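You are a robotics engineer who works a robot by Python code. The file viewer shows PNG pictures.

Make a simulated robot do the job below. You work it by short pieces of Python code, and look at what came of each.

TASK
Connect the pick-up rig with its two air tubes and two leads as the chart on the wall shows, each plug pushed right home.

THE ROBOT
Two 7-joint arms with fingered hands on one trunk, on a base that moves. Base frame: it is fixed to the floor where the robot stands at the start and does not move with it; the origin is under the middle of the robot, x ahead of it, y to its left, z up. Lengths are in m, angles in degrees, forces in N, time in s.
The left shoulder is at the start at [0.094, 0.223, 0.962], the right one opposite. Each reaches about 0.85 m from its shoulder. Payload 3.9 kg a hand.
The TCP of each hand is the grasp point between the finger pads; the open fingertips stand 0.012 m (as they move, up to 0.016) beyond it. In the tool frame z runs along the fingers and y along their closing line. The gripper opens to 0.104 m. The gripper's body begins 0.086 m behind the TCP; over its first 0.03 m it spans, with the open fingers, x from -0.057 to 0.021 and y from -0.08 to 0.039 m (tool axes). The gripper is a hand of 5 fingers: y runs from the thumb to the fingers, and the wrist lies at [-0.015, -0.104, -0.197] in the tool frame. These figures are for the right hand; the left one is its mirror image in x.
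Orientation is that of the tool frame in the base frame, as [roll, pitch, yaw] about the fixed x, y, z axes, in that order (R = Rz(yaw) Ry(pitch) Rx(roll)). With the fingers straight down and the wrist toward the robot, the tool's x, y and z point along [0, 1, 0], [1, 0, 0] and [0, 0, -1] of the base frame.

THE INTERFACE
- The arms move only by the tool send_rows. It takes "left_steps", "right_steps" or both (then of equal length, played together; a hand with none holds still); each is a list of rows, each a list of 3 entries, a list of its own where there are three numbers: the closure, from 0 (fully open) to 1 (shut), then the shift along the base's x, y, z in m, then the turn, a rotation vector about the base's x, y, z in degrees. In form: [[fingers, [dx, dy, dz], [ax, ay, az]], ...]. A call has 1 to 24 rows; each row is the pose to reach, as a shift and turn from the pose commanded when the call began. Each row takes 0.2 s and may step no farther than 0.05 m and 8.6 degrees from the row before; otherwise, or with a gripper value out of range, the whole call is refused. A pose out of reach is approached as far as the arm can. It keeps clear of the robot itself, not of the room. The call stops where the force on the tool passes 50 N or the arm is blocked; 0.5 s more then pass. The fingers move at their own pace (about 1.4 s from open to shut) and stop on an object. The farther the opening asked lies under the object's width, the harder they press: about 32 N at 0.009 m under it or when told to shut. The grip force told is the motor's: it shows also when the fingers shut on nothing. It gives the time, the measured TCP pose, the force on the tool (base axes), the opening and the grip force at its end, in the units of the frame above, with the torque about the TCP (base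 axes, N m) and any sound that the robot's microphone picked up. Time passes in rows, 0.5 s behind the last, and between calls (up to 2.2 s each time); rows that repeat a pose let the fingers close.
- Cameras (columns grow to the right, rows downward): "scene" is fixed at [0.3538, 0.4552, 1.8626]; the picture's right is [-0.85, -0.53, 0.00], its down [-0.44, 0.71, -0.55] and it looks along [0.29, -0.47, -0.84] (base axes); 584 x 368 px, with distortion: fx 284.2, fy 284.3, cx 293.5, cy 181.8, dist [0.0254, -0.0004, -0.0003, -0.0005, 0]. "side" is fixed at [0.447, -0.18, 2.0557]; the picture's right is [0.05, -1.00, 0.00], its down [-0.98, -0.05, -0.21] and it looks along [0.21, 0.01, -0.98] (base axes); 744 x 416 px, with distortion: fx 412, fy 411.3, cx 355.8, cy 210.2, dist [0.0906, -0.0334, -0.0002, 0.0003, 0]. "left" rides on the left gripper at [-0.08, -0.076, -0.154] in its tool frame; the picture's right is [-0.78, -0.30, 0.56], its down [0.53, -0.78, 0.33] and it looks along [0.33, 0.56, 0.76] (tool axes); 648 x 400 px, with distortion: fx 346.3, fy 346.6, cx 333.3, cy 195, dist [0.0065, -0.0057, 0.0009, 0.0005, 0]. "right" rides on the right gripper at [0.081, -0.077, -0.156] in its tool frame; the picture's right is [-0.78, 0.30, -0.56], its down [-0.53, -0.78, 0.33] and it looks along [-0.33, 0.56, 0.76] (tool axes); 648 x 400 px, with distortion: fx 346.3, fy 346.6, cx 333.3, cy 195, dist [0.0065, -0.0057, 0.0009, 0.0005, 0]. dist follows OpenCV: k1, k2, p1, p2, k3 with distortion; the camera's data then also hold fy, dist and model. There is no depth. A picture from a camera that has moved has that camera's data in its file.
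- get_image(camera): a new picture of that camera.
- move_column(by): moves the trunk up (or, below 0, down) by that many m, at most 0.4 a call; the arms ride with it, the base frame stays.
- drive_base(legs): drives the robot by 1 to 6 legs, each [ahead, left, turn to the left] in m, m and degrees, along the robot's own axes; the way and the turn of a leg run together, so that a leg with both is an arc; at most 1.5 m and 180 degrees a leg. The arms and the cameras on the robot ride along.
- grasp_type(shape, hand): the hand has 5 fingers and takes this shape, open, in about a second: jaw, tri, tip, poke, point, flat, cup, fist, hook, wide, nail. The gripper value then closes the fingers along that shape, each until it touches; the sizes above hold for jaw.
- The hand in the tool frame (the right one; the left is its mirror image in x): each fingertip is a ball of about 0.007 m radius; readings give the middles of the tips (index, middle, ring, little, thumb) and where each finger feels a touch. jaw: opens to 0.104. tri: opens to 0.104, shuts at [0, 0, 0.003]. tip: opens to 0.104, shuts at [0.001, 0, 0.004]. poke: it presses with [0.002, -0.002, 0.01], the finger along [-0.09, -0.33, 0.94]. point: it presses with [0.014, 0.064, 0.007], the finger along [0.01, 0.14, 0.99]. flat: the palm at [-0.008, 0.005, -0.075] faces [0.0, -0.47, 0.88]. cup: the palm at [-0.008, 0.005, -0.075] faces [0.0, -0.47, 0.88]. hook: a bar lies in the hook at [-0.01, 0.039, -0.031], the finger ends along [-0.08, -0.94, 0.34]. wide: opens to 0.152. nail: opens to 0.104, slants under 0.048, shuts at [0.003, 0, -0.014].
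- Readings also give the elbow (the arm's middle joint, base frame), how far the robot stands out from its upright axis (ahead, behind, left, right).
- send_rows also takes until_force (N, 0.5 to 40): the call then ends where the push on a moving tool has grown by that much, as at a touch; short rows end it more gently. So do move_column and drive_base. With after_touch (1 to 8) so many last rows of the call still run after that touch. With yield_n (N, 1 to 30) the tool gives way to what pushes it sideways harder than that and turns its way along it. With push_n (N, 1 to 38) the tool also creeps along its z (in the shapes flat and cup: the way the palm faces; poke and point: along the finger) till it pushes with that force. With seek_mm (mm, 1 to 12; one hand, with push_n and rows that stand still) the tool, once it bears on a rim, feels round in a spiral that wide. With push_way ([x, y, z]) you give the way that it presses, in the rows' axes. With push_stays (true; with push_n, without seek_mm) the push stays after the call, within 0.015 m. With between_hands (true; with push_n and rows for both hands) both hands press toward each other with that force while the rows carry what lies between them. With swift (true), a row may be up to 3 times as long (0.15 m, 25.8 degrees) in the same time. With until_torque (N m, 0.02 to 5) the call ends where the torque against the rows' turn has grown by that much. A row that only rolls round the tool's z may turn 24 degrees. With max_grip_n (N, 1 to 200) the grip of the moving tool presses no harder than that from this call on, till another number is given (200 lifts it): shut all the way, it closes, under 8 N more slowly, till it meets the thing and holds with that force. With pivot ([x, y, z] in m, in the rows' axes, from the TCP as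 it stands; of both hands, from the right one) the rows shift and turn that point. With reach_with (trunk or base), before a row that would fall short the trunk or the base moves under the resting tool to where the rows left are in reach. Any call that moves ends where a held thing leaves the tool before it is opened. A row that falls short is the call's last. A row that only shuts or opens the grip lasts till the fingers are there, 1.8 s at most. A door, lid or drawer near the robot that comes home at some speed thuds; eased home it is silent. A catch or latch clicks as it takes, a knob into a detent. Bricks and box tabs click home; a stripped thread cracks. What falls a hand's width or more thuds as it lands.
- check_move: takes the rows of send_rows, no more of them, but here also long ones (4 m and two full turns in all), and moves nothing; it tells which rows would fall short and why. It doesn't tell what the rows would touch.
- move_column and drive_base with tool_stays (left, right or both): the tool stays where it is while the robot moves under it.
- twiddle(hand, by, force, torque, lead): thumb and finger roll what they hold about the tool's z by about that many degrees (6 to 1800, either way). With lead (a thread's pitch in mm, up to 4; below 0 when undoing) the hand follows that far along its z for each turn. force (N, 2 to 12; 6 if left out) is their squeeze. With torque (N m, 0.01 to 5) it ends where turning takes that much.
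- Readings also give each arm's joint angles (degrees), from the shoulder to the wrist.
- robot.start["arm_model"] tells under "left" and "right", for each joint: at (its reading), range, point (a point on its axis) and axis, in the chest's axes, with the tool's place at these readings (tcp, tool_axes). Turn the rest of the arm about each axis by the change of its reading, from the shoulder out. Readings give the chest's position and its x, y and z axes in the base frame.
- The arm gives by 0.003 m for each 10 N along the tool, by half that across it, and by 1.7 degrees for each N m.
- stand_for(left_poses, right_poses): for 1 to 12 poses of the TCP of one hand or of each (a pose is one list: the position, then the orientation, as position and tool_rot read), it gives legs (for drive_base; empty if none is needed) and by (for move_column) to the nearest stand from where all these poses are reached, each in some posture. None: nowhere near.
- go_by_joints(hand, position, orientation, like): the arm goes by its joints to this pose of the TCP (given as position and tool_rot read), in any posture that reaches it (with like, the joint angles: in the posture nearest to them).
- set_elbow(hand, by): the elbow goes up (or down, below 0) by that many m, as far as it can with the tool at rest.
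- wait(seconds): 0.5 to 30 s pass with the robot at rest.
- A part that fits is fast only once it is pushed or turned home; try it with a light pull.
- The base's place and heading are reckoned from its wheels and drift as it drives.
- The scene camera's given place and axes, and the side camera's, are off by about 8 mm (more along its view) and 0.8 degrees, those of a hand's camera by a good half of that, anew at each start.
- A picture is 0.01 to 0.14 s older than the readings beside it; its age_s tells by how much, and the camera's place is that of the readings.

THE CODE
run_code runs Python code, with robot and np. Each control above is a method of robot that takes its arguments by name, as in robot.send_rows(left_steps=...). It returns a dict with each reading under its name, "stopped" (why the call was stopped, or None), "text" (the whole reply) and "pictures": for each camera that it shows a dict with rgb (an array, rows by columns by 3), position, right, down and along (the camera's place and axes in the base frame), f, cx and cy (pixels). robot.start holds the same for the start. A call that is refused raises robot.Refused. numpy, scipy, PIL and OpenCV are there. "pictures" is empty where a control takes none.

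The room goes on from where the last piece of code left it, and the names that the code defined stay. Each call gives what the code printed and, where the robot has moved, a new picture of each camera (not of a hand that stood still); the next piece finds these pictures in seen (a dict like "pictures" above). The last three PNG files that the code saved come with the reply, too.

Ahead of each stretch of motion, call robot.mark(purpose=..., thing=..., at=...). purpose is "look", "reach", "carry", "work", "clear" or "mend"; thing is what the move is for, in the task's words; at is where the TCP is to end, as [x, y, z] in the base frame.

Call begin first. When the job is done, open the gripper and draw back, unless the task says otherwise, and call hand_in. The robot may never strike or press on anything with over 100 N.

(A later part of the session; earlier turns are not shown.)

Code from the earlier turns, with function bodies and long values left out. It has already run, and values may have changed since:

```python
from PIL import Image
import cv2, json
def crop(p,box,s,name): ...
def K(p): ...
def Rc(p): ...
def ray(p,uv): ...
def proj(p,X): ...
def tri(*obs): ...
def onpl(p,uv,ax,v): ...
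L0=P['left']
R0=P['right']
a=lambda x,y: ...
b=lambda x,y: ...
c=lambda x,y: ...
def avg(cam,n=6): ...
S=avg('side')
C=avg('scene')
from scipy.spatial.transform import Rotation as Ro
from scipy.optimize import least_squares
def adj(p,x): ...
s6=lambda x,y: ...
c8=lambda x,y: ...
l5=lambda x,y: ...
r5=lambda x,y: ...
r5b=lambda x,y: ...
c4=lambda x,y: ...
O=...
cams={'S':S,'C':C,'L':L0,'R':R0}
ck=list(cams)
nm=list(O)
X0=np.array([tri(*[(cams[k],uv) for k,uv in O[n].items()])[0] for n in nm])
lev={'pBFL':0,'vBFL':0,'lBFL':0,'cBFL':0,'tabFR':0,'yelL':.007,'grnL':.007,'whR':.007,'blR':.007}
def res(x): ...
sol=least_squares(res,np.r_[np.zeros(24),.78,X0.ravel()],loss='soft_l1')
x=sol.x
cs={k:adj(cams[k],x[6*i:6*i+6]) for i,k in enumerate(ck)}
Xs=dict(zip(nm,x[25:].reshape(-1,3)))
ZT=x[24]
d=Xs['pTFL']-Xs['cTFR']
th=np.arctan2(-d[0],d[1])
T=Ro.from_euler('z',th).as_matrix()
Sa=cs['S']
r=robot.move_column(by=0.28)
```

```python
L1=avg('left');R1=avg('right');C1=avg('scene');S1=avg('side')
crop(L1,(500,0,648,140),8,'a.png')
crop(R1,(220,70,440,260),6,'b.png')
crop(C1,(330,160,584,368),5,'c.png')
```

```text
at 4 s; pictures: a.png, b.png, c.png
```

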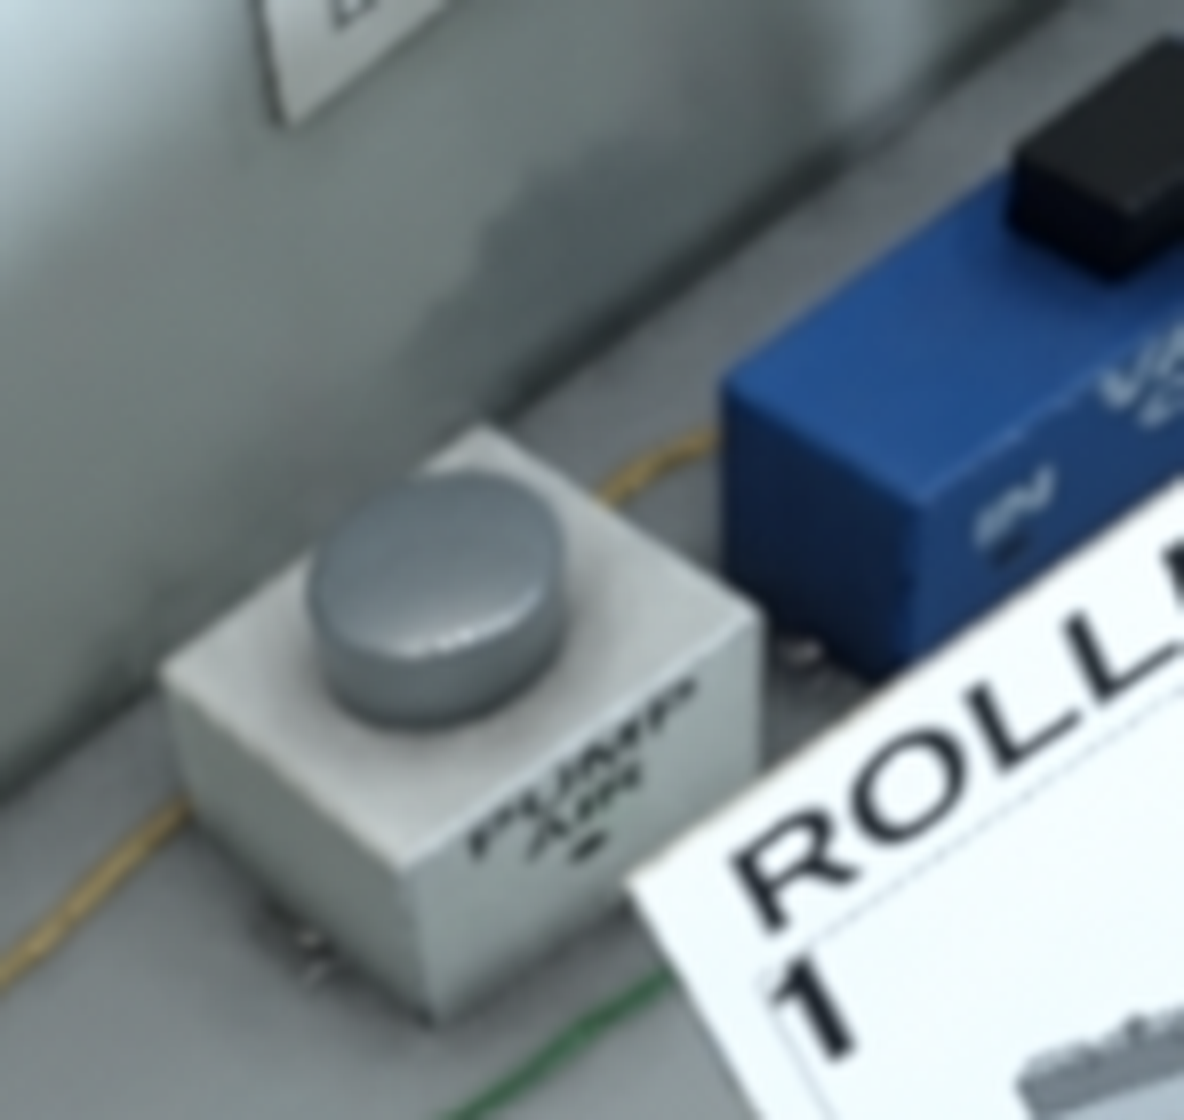

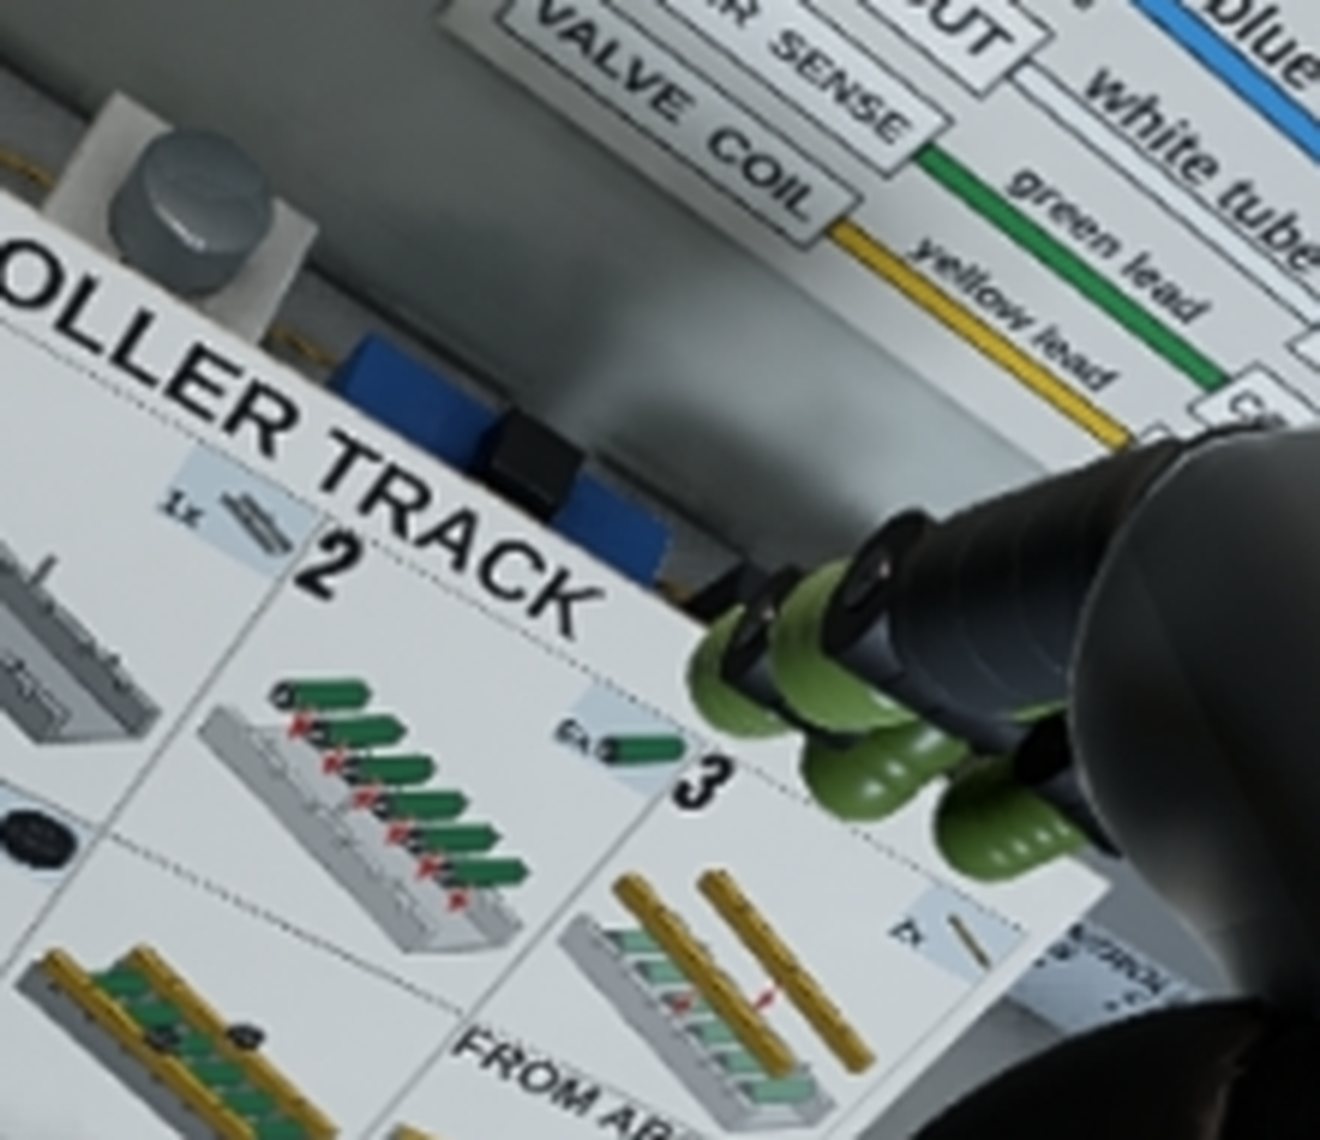

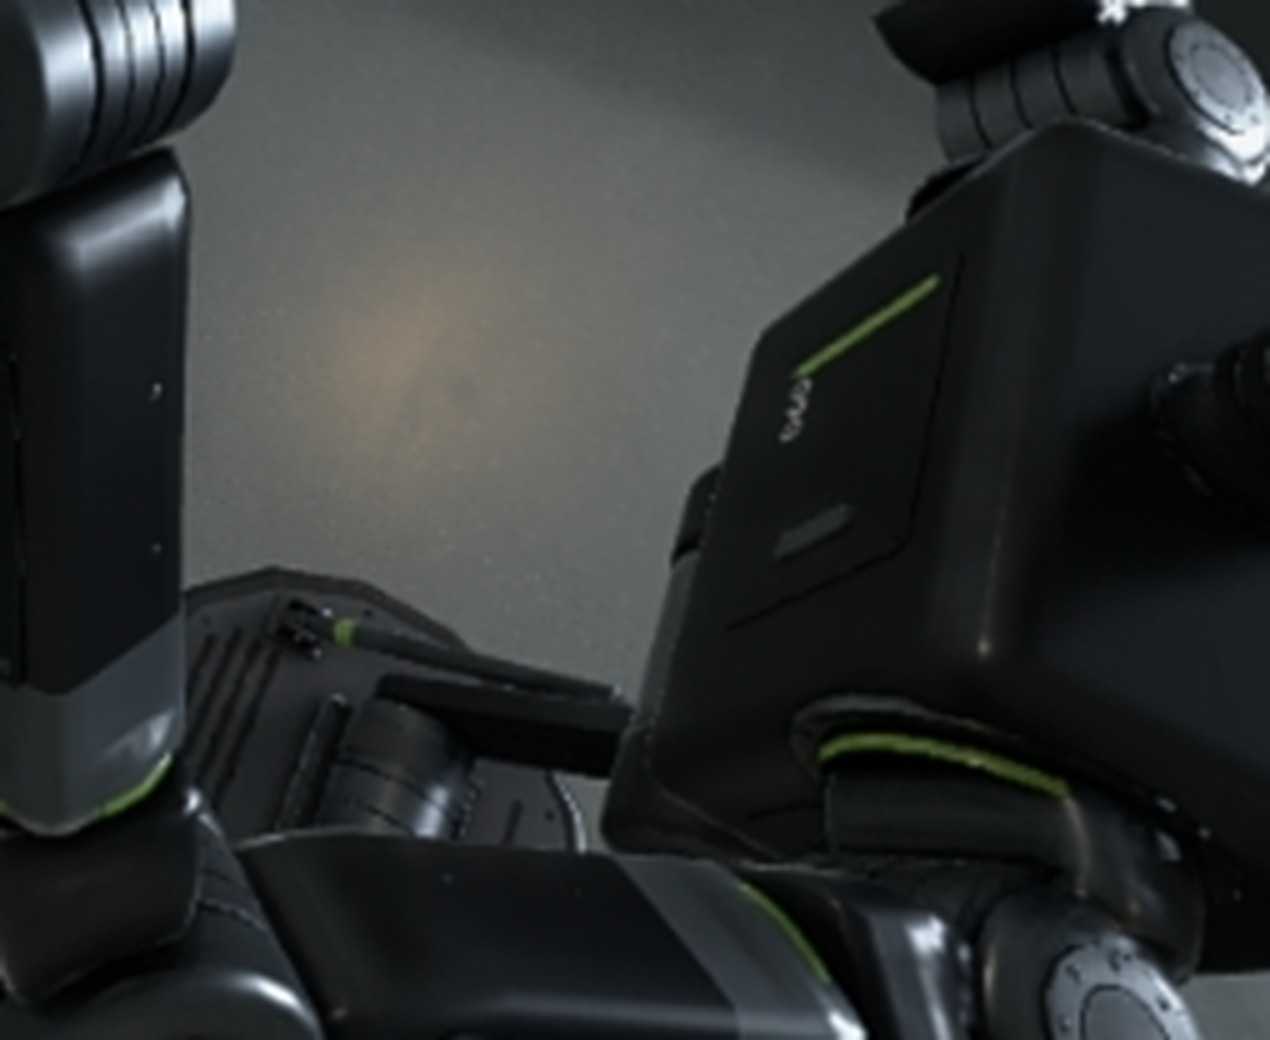

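```python
def onu(p,uv,u0):
    o,d=ray(p,uv);o=T.T@o;d=T.T@d;return (o+d*(u0-o[0])/d[0]).round(4)
l8=lambda x,y:(500+x/8-.5,y/8-.5); r6=lambda x,y:(220+x/6-.5,70+y/6-.5); c5=lambda x,y:(330+x/5-.5,160+y/5-.5)
La=adj(L1,x[12:18]);Ra=adj(R1,x[18:24]);Ca=adj(C1,x[6:12])
for n,uv in [('PA',l8(588,846)),('VI',l8(1008,553)),('pTFL',l8(403,866)),('pTFR',l8(762,612)),('pBFL',l8(438,1022)),('vTFL',l8(918,503))]: print(n,onu(La,uv,.8175))
for n,uv in [('B?',r6(1037,965)),('C?',r6(1112,1007))]: print(n,onu(Ra,uv,.8175))
for n,uv in [('AIR',s6(148,246)),('IN',s6(355,245)),('OUT',s6(445,245)),('COIL',s6(548,244)),('AIR',s6(724,243)),('SENSE',s6(836,241)),('A',s6(1022,241)),('B',s6(1117,241)),('C',s6(1212,241)),('D',s6(1312,240))]: print(n,onu(Sa,uv,.8175))
for yy in (.11,.13):
    print(onpl(Ca,c5(985,650),1,yy),onpl(Ca,c5(1030,130),1,-yy),onpl(Ca,c5(660,770),1,yy),onpl(Ca,c5(760,335),1,-yy),onpl(Ca,c5(605,840),1,yy),onpl(Ca,c5(715,465),1,-yy))
AM=robot.start['arm_model']
def fk(h,q,ch):
    m=AM[h];R=np.eye(3);t=np.zeros(3);pts=[];axs=[]
    for i in range(7):
        p=np.array(m['point'][i]);ax=np.array(m['axis'][i]);ax=ax/np.linalg.norm(ax)
        pts.append(R@p+t);axs.append(R@ax)
        Ri=Ro.from_rotvec(ax*np.radians(q[i]-m['at'][i])).as_matrix()
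        t=R@(p-Ri@p)+t;R=R@Ri
    tcp=R@np.array(m['tcp'])+t;Rt=R@np.array(m['tool_axes']).T
    cp,cR=ch
    return cR@tcp+cp,cR@Rt,np.array(pts)@cR.T+cp,np.array(axs)@cR.T
chest=lambda r:(np.array(r['chest position']),np.array(r['chest axes']).T)
for h in('left','right'):
    p,Rt,pts,axs=fk(h,r[h+'_joint angles'],chest(r));print(p,r[h+'_position'],pts[3],r[h+'_elbow']);print(pts);print(axs)
# wrist housing and forearm sizes in the scene picture
p,Rt,pts,axs=fk('left',r['left_joint angles'],chest(r))
im=cv2.resize(C1['rgb'],None,fx=3,fy=3,interpolation=cv2.INTER_CUBIC)
for h in('left','right'):
    p,Rt,pts,axs=fk(h,r[h+'_joint angles'],chest(r))
    for X,rad in zip(pts[1:],[.06,.05,.06,.04,.05,.04]):
        uv=proj(Ca,X)[0];dd=(X-Ca['position'])@Ca['along']
        cv2.circle(im,tuple(((uv+.5)*3).astype(int)),int(rad/dd*284*3),(255,0,0),1);cv2.circle(im,tuple(((uv+.5)*3).astype(int)),3,(255,255,0),-1)
Image.fromarray(im[:,600:]).save('a.png')
```

```text
PA [ 0.8175 -0.127   0.8207]
VI [ 0.8175 -0.2321  0.8214]
pTFL [ 0.8175 -0.082   0.8682]
pTFR [ 0.8175 -0.1712  0.8685]
pBFL [ 0.8175 -0.0842  0.7861]
vTFL [ 0.8175 -0.208   0.8681]
B? [ 0.8175 -0.6349  0.8157]
C? [ 0.8175 -0.6818  0.8186]
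AIR [ 0.8175 -0.126   0.8304]
IN [ 0.8175 -0.233   0.8293]
OUT [ 0.8175 -0.2796  0.828 ]
COIL [ 0.8175 -0.333   0.828 ]
AIR [ 0.8175 -0.4243  0.8266]
SENSE [ 0.8175 -0.4818  0.8278]
A [ 0.8175 -0.5783  0.8239]
B [ 0.8175 -0.6276  0.8217]
C [ 0.8175 -0.6768  0.8195]
D [ 0.8175 -0.7279  0.8188]
[0.0434 0.11   1.296 ] [ 0.0808 -0.11    1.339 ] [0.0367 0.11   1.0362] [ 0.0786 -0.11    1.1274] [0.0025 0.11   0.8987] [ 0.0306 -0.11    0.9863]
[0.0616 0.13   1.329 ] [ 0.0711 -0.13    1.3204] [0.0552 0.13   1.0843] [ 0.0688 -0.13    1.1013] [0.0231 0.13   0.9548] [ 0.0191 -0.13    0.9552]
[0.515  0.2428 1.4078] [0.5162, 0.2442, 1.4059] [0.2835 0.3806 1.3588] [0.2839, 0.3825, 1.3554]
[[0.011  0.1536 1.2656]
 [0.011  0.2231 1.2657]
 [0.0918 0.274  1.2889]
 [0.2835 0.3806 1.3588]
 [0.3341 0.3499 1.4379]
 [0.4099 0.2567 1.6048]
 [0.4431 0.2569 1.561 ]]
[[ 0.0001 -1.     -0.0003]
 [-0.277  -0.0003  0.9609]
 [-0.8219 -0.518  -0.2371]
 [ 0.5467 -0.6003 -0.5837]
 [-0.3685  0.4533 -0.8116]
 [-0.3954 -0.8666 -0.3045]
 [-0.6043 -0.0042  0.7967]]
[ 0.41   -0.148   1.3597] [0.412, -0.1484, 1.3568] [ 0.2677 -0.3987  1.3704] [0.2662, -0.4005, 1.368]
[[ 0.0111 -0.1535  1.2656]
 [ 0.0111 -0.223   1.2655]
 [ 0.0864 -0.2798  1.2929]
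 [ 0.2677 -0.3987  1.3704]
 [ 0.291  -0.3286  1.4362]
 [ 0.3059 -0.163   1.5572]
 [ 0.3389 -0.1631  1.5132]]
[[ 0.0001 -1.     -0.0003]
 [ 0.3418  0.0002 -0.9398]
 [ 0.7671 -0.5779  0.2787]
 [-0.5823 -0.4448  0.6805]
 [ 0.0728  0.8052  0.5886]
 [ 0.7122 -0.4551  0.5345]
 [ 0.6001 -0.0003 -0.7999]]
at 4 s; pictures: a.png
```

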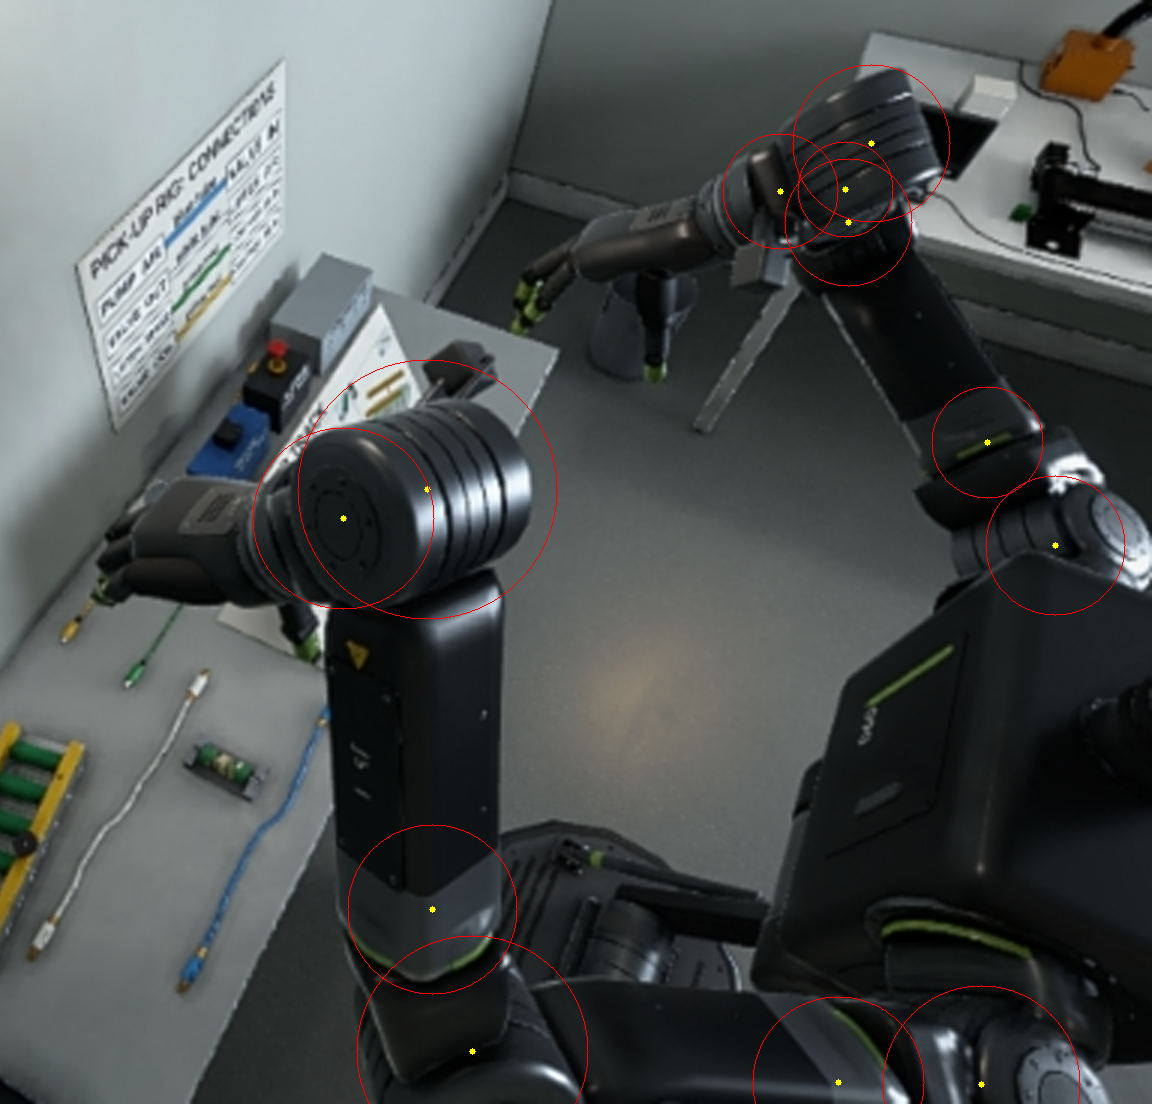

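```python
Rx=lambda a:Ro.from_euler('x',a,degrees=True).as_matrix();Ry=lambda a:Ro.from_euler('y',a,degrees=True).as_matrix();Rz=lambda a:Ro.from_euler('z',a,degrees=True).as_matrix()
def Rh(h,psi,tilt=0,roll=0):
    # table frame. psi: heading of the plug nose; roll>0 brings the wrist toward upright
    B=np.array([[1,0,0],[0,-1,0],[0,0,-1.]]) if h=='right' else np.array([[-1,0,0],[0,1,0],[0,0,-1.]])
    return Rz(psi)@Rx(roll if h=='right' else -roll)@Ry(-tilt)@B
def rod(a,t):
    Kx=np.array([[0,-a[2],a[1]],[a[2],0,-a[0]],[-a[1],a[0],0]]);return np.eye(3)+np.sin(t)*Kx+(1-np.cos(t))*Kx@Kx
AMn={h:dict(p=np.array(AM[h]['point']),a=np.array(AM[h]['axis'])/np.linalg.norm(AM[h]['axis'],axis=1)[:,None],at=np.array(AM[h]['at']),tcp=np.array(AM[h]['tcp']),Rt=Ro.from_matrix(np.array(AM[h]['tool_axes']).T).as_matrix(),rg=np.array(AM[h]['range'])) for h in AM}
def fk(h,q,ch):
    m=AMn[h];R=np.eye(3);t=np.zeros(3);pts=np.zeros((7,3));axs=np.zeros((7,3));dq=np.radians(np.array(q)-m['at'])
    for i in range(7):
        p=m['p'][i];pts[i]=R@p+t;axs[i]=R@m['a'][i];Ri=rod(m['a'][i],dq[i]);t=R@(p-Ri@p)+t;R=R@Ri
    cp,cR=ch
    return cR@(R@m['tcp']+t)+cp,cR@R@m['Rt'],pts@cR.T+cp,axs@cR.T
def jac(p,pts,axs): return np.vstack([np.cross(axs,p-pts).T,axs.T*.3])
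def ik(h,q,ch,P_,R_,it=40,lim=True):
    q=np.array(q,float);rg=AMn[h]['rg']
    for k in range(it):
        p,R,pts,axs=fk(h,q,ch);e=np.r_[P_-p,.3*Ro.from_matrix(R_@R.T).as_rotvec()]
        if np.linalg.norm(e)<2e-4:break
        J=jac(p,pts,axs)
        for _ in range(3):
            dq=np.degrees(J.T@np.linalg.solve(J@J.T+1e-4*np.eye(6),e))
            bad=((q<=rg[:,0]+.01)&(dq<0))|((q>=rg[:,1]-.01)&(dq>0))
            if not(lim and bad.any()):break
            J[:,bad]=0
        dq*=min(1,15/max(1e-9,abs(dq).max()));q=q+dq
        if lim:q=np.clip(q,rg[:,0],rg[:,1])
    return q,np.linalg.norm(e)
BOX={'pump':([.8175,-.172,.78],[.907,-.082,.867]),'dome':([.835,-.153,.86],[.888,-.101,.895]),'valve':([.8175,-.359,.78],[.877,-.207,.867]),'coil':([.83,-.30,.86],[.865,-.265,.89]),'lifter':([.8175,-.51,.78],[.89,-.396,.868]),'cup':([.833,-.468,.86],[.868,-.434,.925]),'ctl':([.8175,-.752,.78],[.917,-.548,.867]),
'wall':([.953,-2,0],[2,2,3]),'table':([.47,-.807,.74],[.96,.72,.784]),'plate':([.54,-.47,.78],[.729,-.043,.796]),'track':([.745,.2,.78],[.9,.5,.84]),'cradle':([.56,.108,.78],[.665,.16,.825])}
sA=np.array([.543,.79]);sB=np.array([.696,1.054])
def dists(X):
    d={k:np.linalg.norm(np.maximum(0,np.maximum(np.array(lo)-X,X-np.array(hi))),axis=1) for k,(lo,hi) in BOX.items()}
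    uz=X[:,[0,2]];t=np.clip((uz-sA)@(sB-sA)/((sB-sA)@(sB-sA)),0,1);d2=np.linalg.norm(uz-sA-t[:,None]*(sB-sA),axis=1)
    d['sheet']=np.hypot(d2,np.maximum(0,np.maximum(-.472-X[:,1],X[:,1]+.043)))-.004
    return d
HS=np.array([[x_,y_,z_,r_] for x_,y_,z_,r_ in [(.012,.03,-.03,.011),(-.012,.032,-.03,.011),(-.03,.032,-.03,.011),(-.046,.03,-.035,.011),(.012,.033,-.06,.012),(-.046,.03,-.06,.012),(0,-.035,-.035,.012),(0,-.052,-.065,.017),(0,-.055,-.095,.022),(-.002,0,-.09,.024),(-.034,0,-.09,.024),(-.002,-.03,-.115,.025),(-.032,-.03,-.115,.025),(-.015,-.055,-.135,.035),(-.015,-.075,-.16,.035),(.081,-.08,-.16,.028),(.045,-.075,-.158,.015)]])
def spheres(h,p,R,pts=None):
    H=HS.copy()
    if h=='left':H[:,0]*=-1
    X=[H[:,:3]@R.T+p];rr=[H[:,3]];nm_=['hand']*15+['cam']*2
    X.append([p+R@np.array([-.015 if h=='right' else .015,-.104,-.197])]);rr.append([.046]);nm_.append('wrist')
    if pts is not None:
        t=np.linspace(0,1,8)[:,None];X+=[pts[4]+t*(pts[5]-pts[4]),pts[3]+t[::2]*(pts[4]-pts[3]),pts[1]+t*(pts[3]-pts[1])];rr+=[[.04]*8,[.058,.055,.05,.045],[.055]*8];nm_+=['fore']*8+['elbow']*4+['upper']*8
    return np.vstack(X),np.concatenate(rr),nm_
def clear(h,p,R,pts=None,only=None):
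    X,rr,nm_=spheres(h,p,R,pts);best=(9,)
    for k,d in dists(X).items():
        d=d-rr
        if only: d=np.where([n in only for n in nm_],d,9)
        i=d.argmin()
        if d[i]<best[0]:best=(round(float(d[i]),3),nm_[i],k)
    return best
def family(h,ch,P_,R_,n=40,seed=0):
    rs=np.random.RandomState(seed);rg=AMn[h]['rg'];out=[]
    for i in range(n):
        q0=np.array([rs.uniform(0,130),rs.uniform(0,110),rs.uniform(-110,60),rs.uniform(30,120),rs.uniform(-160,160),rs.uniform(-100,100),rs.uniform(-170,170)])
        q,e=ik(h,q0,ch,P_,R_)
        if e<1e-3:
            p,R,pts,axs=fk(h,q,ch);out.append((q,pts[3],clear(h,p,R,pts,only=('fore','elbow','upper'))))
    return out
def stand(u,v,z=1.2656): return (np.array([u-.0264,v,z]),np.eye(3))
ch=stand(.38,-.05)
for nm_,h,P_,R_ in [('grn pick','right',[.787,.0825,.797],Rh('right',90,8)),('yel pick','right',[.904,.069,.797],Rh('right',90,8,-8)),('D','right',[.80,-.727,.822],Rh('right',0,8,0)),('VC','right',[.80,-.333,.822],Rh('right',0,8,0)),('VC20','right',[.80,-.333,.822],Rh('right',0,8,20))]:
    P_=np.array(P_);print(nm_,clear(h,P_,R_))
    f=family(h,ch,P_,R_);f.sort(key=lambda t:(t[0][5]>0,t[1][2]))
    for q,e,c_ in f[::max(1,len(f)//10)]: print('   ',q.round(0),e.round(2),c_)
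print(robot.check_move(right_steps=[[0,[.05,.1,-.1],[0,0,0]]])['text'])
```

```text
grn pick (0.028, 'hand', 'table')
    [ 15. -12. -48.  80. -21. -70.  55.] [ 0.49 -0.19  0.96] (-0.017, 'fore', 'sheet')
    [  8. -19. -38.  80. -29. -65.  45.] [ 0.45 -0.15  0.97] (-0.002, 'fore', 'sheet')
    [  6. -22. -34.  80. -31. -64.  41.] [ 0.44 -0.14  0.97] (0.004, 'fore', 'sheet')
    [  5. -23. -33.  80. -32. -63.  40.] [ 0.44 -0.14  0.97] (0.006, 'fore', 'sheet')
    [  5. -23. -33.  80. -32. -63.  40.] [ 0.44 -0.14  0.97] (0.006, 'fore', 'sheet')
    [ 28.  -4. -67.  80.  -7. -74.  72.] [ 0.55 -0.23  0.98] (-0.037, 'fore', 'sheet')
    [ 36.  -1. -77.  80.   0. -75.  82.] [ 0.59 -0.25  1.01] (-0.044, 'fore', 'sheet')
    [ 49.   0. -93.  80.  12. -73.  96.] [ 0.64 -0.25  1.05] (-0.043, 'fore', 'sheet')
    [  74.   -9. -126.   80.   34.  -61.  125.] [ 0.7  -0.21  1.17] (-0.04, 'fore', 'sheet')
    [  20.   -9.  -55.   80.  164.   72. -119.] [ 0.51 -0.21  0.97] (-0.025, 'fore', 'sheet')
    [  20.   -9.  -55.   80.  164.   72. -119.] [ 0.51 -0.21  0.97] (-0.025, 'fore', 'sheet')
    [   5.  -23.  -33.   80.  148.   63. -140.] [ 0.44 -0.14  0.97] (0.006, 'fore', 'sheet')
    [  58.   -1. -105.   80. -160.   70.  -74.] [ 0.67 -0.25  1.09] (-0.043, 'fore', 'sheet')
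    [  60.   -2. -108.   80. -158.   69.  -72.] [ 0.67 -0.24  1.1 ] (-0.043, 'fore', 'sheet')
    [  84.  -18. -141.   80. -137.   53.  -42.] [ 0.7  -0.16  1.22] (-0.018, 'fore', 'sheet')
yel pick (0.01, 'hand', 'wall')
    [ 24. -19. -33.  59. -27. -51.  49.] [ 0.53 -0.16  0.99] (-0.037, 'fore', 'sheet')
    [ 23. -21. -29.  59. -29. -50.  46.] [ 0.53 -0.15  0.99] (-0.041, 'fore', 'sheet')
    [ 22. -23. -25.  59. -32. -49.  43.] [ 0.52 -0.14  1.  ] (-0.043, 'fore', 'sheet')
    [ 22. -23. -25.  59. -32. -49.  43.] [ 0.52 -0.14  1.  ] (-0.043, 'fore', 'sheet')
    [ 35.  -8. -58.  59. -11. -56.  68.] [ 0.59 -0.21  1.01] (-0.039, 'fore', 'sheet')
    [ 41.  -6. -69.  59.  -5. -57.  75.] [ 0.61 -0.22  1.03] (-0.043, 'elbow', 'sheet')
    [  74.  -11. -130.   59.   33.  -48.  120.] [ 0.69 -0.19  1.17] (0.006, 'fore', 'sheet')
    [  31.  -11.  -50.   59.  164.   55. -118.] [ 0.57 -0.2   1.  ] (-0.04, 'fore', 'sheet')
    [  32.  -11.  -51.   59.  164.   55. -118.] [ 0.57 -0.2   1.  ] (-0.04, 'fore', 'sheet')
    [  62.   -5. -107.   59. -161.   54.  -77.] [ 0.67 -0.23  1.11] (-0.028, 'elbow', 'sheet')
    [  79.  -17. -144.   59. -140.   43.  -51.] [ 0.69 -0.17  1.19] (0.01, 'fore', 'sheet')
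D (-0.0, 'hand', 'ctl')
    [ 27.  23.  39.  60. -24. -65.  52.] [ 0.54 -0.41  1.01] (-0.005, 'fore', 'sheet')
    [ 23.  28.  29.  60. -15. -67.  60.] [ 0.52 -0.44  1.01] (0.017, 'fore', 'sheet')
    [ 38.  14.  61.  60. -42. -56.  38.] [ 0.59 -0.37  1.03] (-0.04, 'fore', 'sheet')
    [ 46.  11.  74.  60. -52. -50.  31.] [ 0.62 -0.35  1.05] (-0.039, 'fore', 'sheet')
    [ 56.   9.  91.  60. -64. -41.  23.] [ 0.66 -0.35  1.09] (-0.041, 'elbow', 'sheet')
    [ 46.  67. -74.  60.  43. -56. 109.] [ 0.5  -0.57  1.17] (0.097, 'fore', 'sheet')
    [  87.   59. -147.   60.   67.  -38.  126.] [ 0.57 -0.55  1.24] (0.094, 'fore', 'sheet')
    [  23.   28.   29.   60.  164.   67. -121.] [ 0.52 -0.43  1.01] (0.015, 'fore', 'sheet')
    [  18.   51.  -12.   60. -164.   67.  -93.] [ 0.48 -0.53  1.07] (0.079, 'fore', 'sheet')
    [  77.   64. -127.   60. -121.   45.  -59.] [ 0.54 -0.56  1.22] (0.096, 'fore', 'sheet')
    [  87.   26.  147.   60.   16.    6. -120.] [ 0.68 -0.43  1.23] (0.052, 'fore', 'sheet')
VC (-0.0, 'hand', 'valve')
    [  10.    3.  -11.   97.  -34. -104.   94.] [ 0.47 -0.29  0.95] (-0.039, 'fore', 'sheet')
    [  9. -10.   2.  97. -47. -95.  83.] [ 0.46 -0.22  0.95] (-0.036, 'fore', 'sheet')
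    [ 10. -19.  11.  97. -56. -87.  76.] [ 0.47 -0.17  0.96] (-0.034, 'fore', 'sheet')
    [ 10. -21.  13.  97. -57. -85.  75.] [ 0.47 -0.16  0.97] (-0.034, 'fore', 'sheet')
    [ 11. -23.  15.  97. -59. -83.  74.] [ 0.47 -0.15  0.97] (-0.034, 'fore', 'sheet')
    [  20.   25.  -37.   97.   -4. -113.  120.] [ 0.51 -0.4   0.99] (-0.043, 'fore', 'sheet')
    [  75.   37. -118.   97.   52.  -90.  168.] [ 0.65 -0.46  1.19] (-0.007, 'fore', 'sheet')
    [ 13.  13. -21.  97. 158. 109. -76.] [ 0.48 -0.34  0.96] (-0.041, 'fore', 'sheet')
    [ 15.  17. -25.  97. 163. 111. -72.] [ 0.49 -0.36  0.96] (-0.042, 'fore', 'sheet')
    [  34.   36.  -60.   97. -163.  111.  -42.] [ 0.55 -0.45  1.04] (-0.039, 'fore', 'sheet')
VC20 (0.005, 'hand', 'valve')
    [  10.    1.    4.  101.  -17. -103.   84.] [ 0.47 -0.28  0.95] (-0.038, 'fore', 'sheet')
    [ 12.  -8.  13. 101. -26. -99.  75.] [ 0.48 -0.23  0.95] (-0.037, 'fore', 'sheet')
    [ 14. -17.  21. 101. -35. -94.  67.] [ 0.49 -0.18  0.96] (-0.036, 'fore', 'sheet')
    [ 16. -21.  26. 101. -38. -92.  63.] [ 0.5  -0.16  0.97] (-0.035, 'fore', 'sheet')
    [ 16. -21.  27. 101. -39. -91.  62.] [ 0.5  -0.16  0.98] (-0.036, 'fore', 'sheet')
    [  13.   24.  -18.  101.    9. -105.  110.] [ 0.48 -0.4   0.98] (-0.04, 'fore', 'sheet')
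    [  16.   31.  -26.  101.   16. -103.  118.] [ 0.49 -0.43  1.  ] (-0.04, 'fore', 'sheet')
    [ 50.  51. -79. 101.  46. -85. 148.] [ 0.56 -0.52  1.13] (-0.032, 'fore', 'sheet')
    [  86.   45. -129.  101.   62.  -63.  164.] [ 0.63 -0.49  1.24] (0.003, 'fore', 'sheet')
    [ 10.  -1.   6. 101. 161. 102. -97.] [ 0.47 -0.27  0.95] (-0.038, 'fore', 'sheet')
    [  15.  -19.   24.  101.  144.   93. -115.] [ 0.49 -0.17  0.97] (-0.036, 'fore', 'sheet')
    [  16.   30.  -25.  101. -164.  103.  -62.] [ 0.49 -0.43  1.  ] (-0.04, 'fore', 'sheet')
    [  17.   32.  -28.  101. -162.  103.  -60.] [ 0.49 -0.44  1.  ] (-0.041, 'fore', 'sheet')
    [  89.   43. -133.  101. -117.   61.  -14.] [ 0.64 -0.49  1.25] (0.005, 'fore', 'sheet')
every row is in reach
right fingertips at the last pose, as now bent (base frame): [[0.518, -0.042, 1.256], [0.519, -0.059, 1.255], [0.519, -0.076, 1.259], [0.517, -0.091, 1.278], [0.401, -0.047, 1.257]]
at 4 s; pictures: scene, side
```

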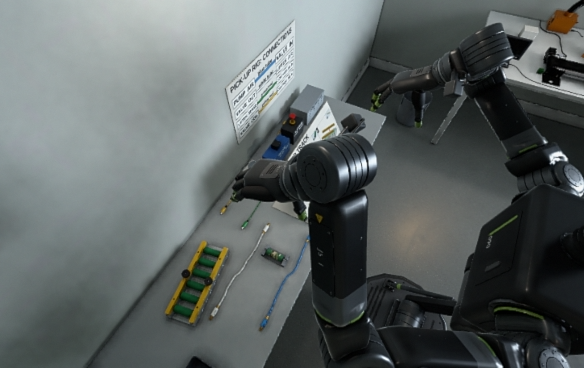

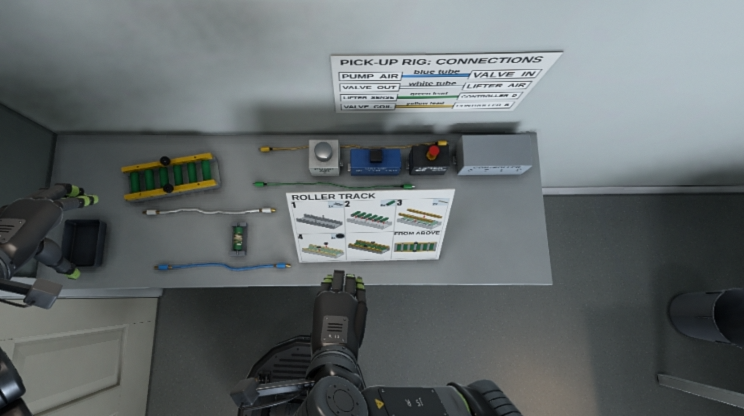

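```python
import time
def stand(u,v,hd=0,z=1.2656):
    R=Rz(hd);return (np.array([u,v,z])+R@np.array([-.0264,0,0]),R)
def umax(hd,m=.04):
    cs_=np.array([[.04,.13],[.04,-.13],[-.3,.13],[-.3,-.13]]);return .47-m-(cs_@Rz(hd)[0,:2]).max()
def sweep(h,q,ch,P_,R_,step=8):
    rg=AMn[h]['rg'];out=[]
    for sg in(1,-1):
        qq=q.copy();prev=None;l=[]
        for k in range(60):
            p,R,pts,axs=fk(h,qq,ch);n=np.linalg.svd(jac(p,pts,axs))[2][-1]
            n=n*(np.sign(n@prev) if prev is not None else sg*np.sign(n[2]));prev=n
            if k or sg==1:l.append((qq.copy(),pts[3],clear(h,p,R,pts,only=('fore','elbow','upper'))[0]))
            qq,e=ik(h,qq+n*step,ch,P_,R_,it=4,lim=False)
            if e>1e-3 or (qq<rg[:,0]).any() or (qq>rg[:,1]).any():break
        out=l[::-1]+out if sg==-1 else l
    return out
def sols(h,ch,P_,R_):
    out=[]
    for q0 in([70,50,-110,80,50,-70,120],[70,50,-110,80,-130,70,-60],[70,50,-110,80,50,-70,-120],[30,50,-30,80,0,-70,0],[30,50,-30,80,0,70,0]):
        q,e=ik(h,q0,ch,P_,R_)
        if e<1e-3 and not any(np.abs(s[0]-q).max()<10 for f in out for s in f): out.append(sweep(h,q,ch,P_,R_))
    return out
t0=time.time()
h='right';P_=np.array([.80,-.283,.822])
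for hd in(0,20,40,60,80):
  u=umax(hd)
  for dv in(-.35,-.25,-.15,0,.15):
    sh=Rz(hd)@np.array([.011,-.223,0]);v=P_[1]+dv-sh[1];ch=stand(u,v,hd);s=f'hd {hd} u {u:.2f} v {v:.2f} dv {dv}: '
    for roll in(0,20):
        al=[x_ for f in sols(h,ch,P_,Rh(h,0,6,roll)) for x_ in f]
        if not al: s+='none | ';continue
        b_=max(al,key=lambda t:t[2]);ok=[t[0][2] for t in al if t[2]>.012]
        s+=f'{b_[2]:.3f} {b_[0].round(0)} q3 ok {min(ok) if ok else 0:.0f}..{max(ok) if ok else 0:.0f} | '
    print(s)
print(time.time()-t0)
```

```text
hd 0 u 0.39 v -0.41 dv -0.35: none | 0.017 [  80.  -22. -127.   57.  -87.   73.   -5.] q3 ok -127..-114 | 
hd 0 u 0.39 v -0.31 dv -0.25: 0.014 [  82.  -21. -136.   60.  -85.   85.   -5.] q3 ok -136..-127 | 0.023 [  90.  -10. -137.   79.  -85.   61.    1.] q3 ok -145..-106 | 
hd 0 u 0.39 v -0.21 dv -0.15: 0.021 [  89.   -9. -141.   80.  -88.   77.    1.] q3 ok -145..-115 | 0.024 [  96.    1. -145.   93.  -91.   52.    4.] q3 ok -145..-108 | 
hd 0 u 0.39 v -0.06 dv 0: 0.021 [  92.   15. -144.   96. -105.   74.    0.] q3 ok -144..-125 | 0.020 [  95.   28. -144.  102. -108.   55.   -5.] q3 ok -144..-129 | 
hd 0 u 0.39 v 0.09 dv 0.15: 0.010 [  93.   38. -147.   98.   61.  -69.  169.] q3 ok 0..0 | 0.009 [  96.   51. -144.   98.   67.  -51.  154.] q3 ok 0..0 | 
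hd 20 u 0.35 v -0.43 dv -0.35: 0.002 [  76.  -21. -139.   34.  105.  -90.  167.] q3 ok 0..0 | 0.023 [  86.   -4. -132.   65.  -81.   67.    2.] q3 ok -146..-98 | 
hd 20 u 0.35 v -0.33 dv -0.25: 0.023 [  80.    2. -127.   68.  -91.   89.    2.] q3 ok -145..-102 | 0.026 [  95.    6. -144.   86.  -82.   55.    8.] q3 ok -144..-95 | 
hd 20 u 0.35 v -0.23 dv -0.15: 0.027 [  91.   10. -143.   87.  -87.   75.    7.] q3 ok -143..-99 | 0.026 [  95.   23. -144.   99.  -97.   56.   11.] q3 ok -144..-92 | 
hd 20 u 0.35 v -0.08 dv 0: 0.027 [  93.   34. -147.  102. -106.   73.    7.] q3 ok -147..-110 | 0.022 [  94.   53. -142.  109. -115.   60.    0.] q3 ok -142..-108 | 
hd 20 u 0.35 v 0.07 dv 0.15: 0.012 [  92.   63. -145.  105. -125.   74.   -8.] q3 ok 0..0 | 0.026 [ 94.   4. 140. 105. -65. -25. -11.] q3 ok 116..145 | 
hd 40 u 0.32 v -0.47 dv -0.35: 0.015 [  79.    1. -132.   45.  -76.   89.   -4.] q3 ok -142..-105 | 0.026 [  88.   14. -134.   72.  -80.   65.    8.] q3 ok -143..-81 | 
hd 40 u 0.32 v -0.37 dv -0.25: 0.029 [  82.   20. -127.   75.  -88.   87.    8.] q3 ok -147..-85 | 0.026 [  96.   24. -147.   92.  -84.   54.   15.] q3 ok -147..-72 | 
hd 40 u 0.32 v -0.27 dv -0.15: 0.032 [  74.   41. -115.   93. -105.   94.   11.] q3 ok -146..-82 | 0.026 [  94.   45. -143.  105. -103.   60.   18.] q3 ok -144..-69 | 
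hd 40 u 0.32 v -0.12 dv 0: 0.030 [  92.   56. -145.  108. -110.   77.   13.] q3 ok -146..-70 | 0.025 [  96.   75. -146.  115. -120.   62.    6.] q3 ok -146..-46 | 
hd 40 u 0.32 v 0.03 dv 0.15: 0.027 [ 89.  10. 143. 111. -14.  -9. -49.] q3 ok -141..144 | 0.026 [ -46.  114.  -31.  111. -126.   29.   10.] q3 ok -118..147 | 
hd 60 u 0.30 v -0.53 dv -0.35: 0.025 [  73.   24. -110.   52.  -91.   97.    3.] q3 ok -142..-82 | 0.026 [  94.   28. -146.   77.  -71.   57.   12.] q3 ok -146..-57 | 
hd 60 u 0.30 v -0.43 dv -0.25: 0.033 [  70.   43. -106.   80.  -98.   96.   13.] q3 ok -144..-66 | 0.026 [  96.   45. -145.   97.  -90.   57.   22.] q3 ok -145..-37 | 
hd 60 u 0.30 v -0.33 dv -0.15: 0.034 [  82.   55. -127.   98.  -97.   84.   18.] q3 ok -144..-57 | 0.026 [  97.   64. -146.  110. -106.   60.   24.] q3 ok -146..-24 | 
hd 60 u 0.30 v -0.18 dv 0: 0.033 [  88.   77. -143.  113. -112.   79.   18.] q3 ok -146..-14 | 0.026 [  97.   98. -146.  120. -125.   67.    9.] q3 ok -146..146 | 
hd 60 u 0.30 v -0.03 dv 0.15: 0.032 [ -54.  111.  -32.  116. -122.   46.   26.] q3 ok -146..147 | 0.026 [  36.  108. -111.  116. -132.   36.    9.] q3 ok -137..139 | 
hd 80 u 0.30 v -0.61 dv -0.35: 0.029 [  69.   43. -104.   56.  -90.   96.    7.] q3 ok -144..-62 | 0.026 [  94.   49. -144.   80.  -76.   59.   17.] q3 ok -144..-22 | 
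hd 80 u 0.30 v -0.51 dv -0.25: 0.034 [  73.   60. -112.   83.  -90.   89.   17.] q3 ok -146..-46 | 0.026 [  96.   66. -143.  100.  -94.   60.   26.] q3 ok -143..-2 | 
hd 80 u 0.30 v -0.41 dv -0.15: 0.034 [  90.   69. -141.  101.  -91.   76.   23.] q3 ok -145..-21 | 0.026 [  95.   86. -143.  113. -110.   64.   27.] q3 ok -145..10 | 
hd 80 u 0.30 v -0.26 dv 0: 0.034 [  87.   95. -143.  116. -112.   78.   23.] q3 ok -145..147 | 0.026 [ 95.  34. 144. 123. -42. -26.  -9.] q3 ok -146..146 | 
hd 80 u 0.30 v -0.11 dv 0.15: 0.034 [  16.  102. -104.  119. -126.   48.   31.] q3 ok -147..147 | 0.026 [  67.  127. -143.  119. -136.   40.   10.] q3 ok -144..-55 | 
7.963261842727661
at 4 s; pictures: none, as the robot has not moved
```

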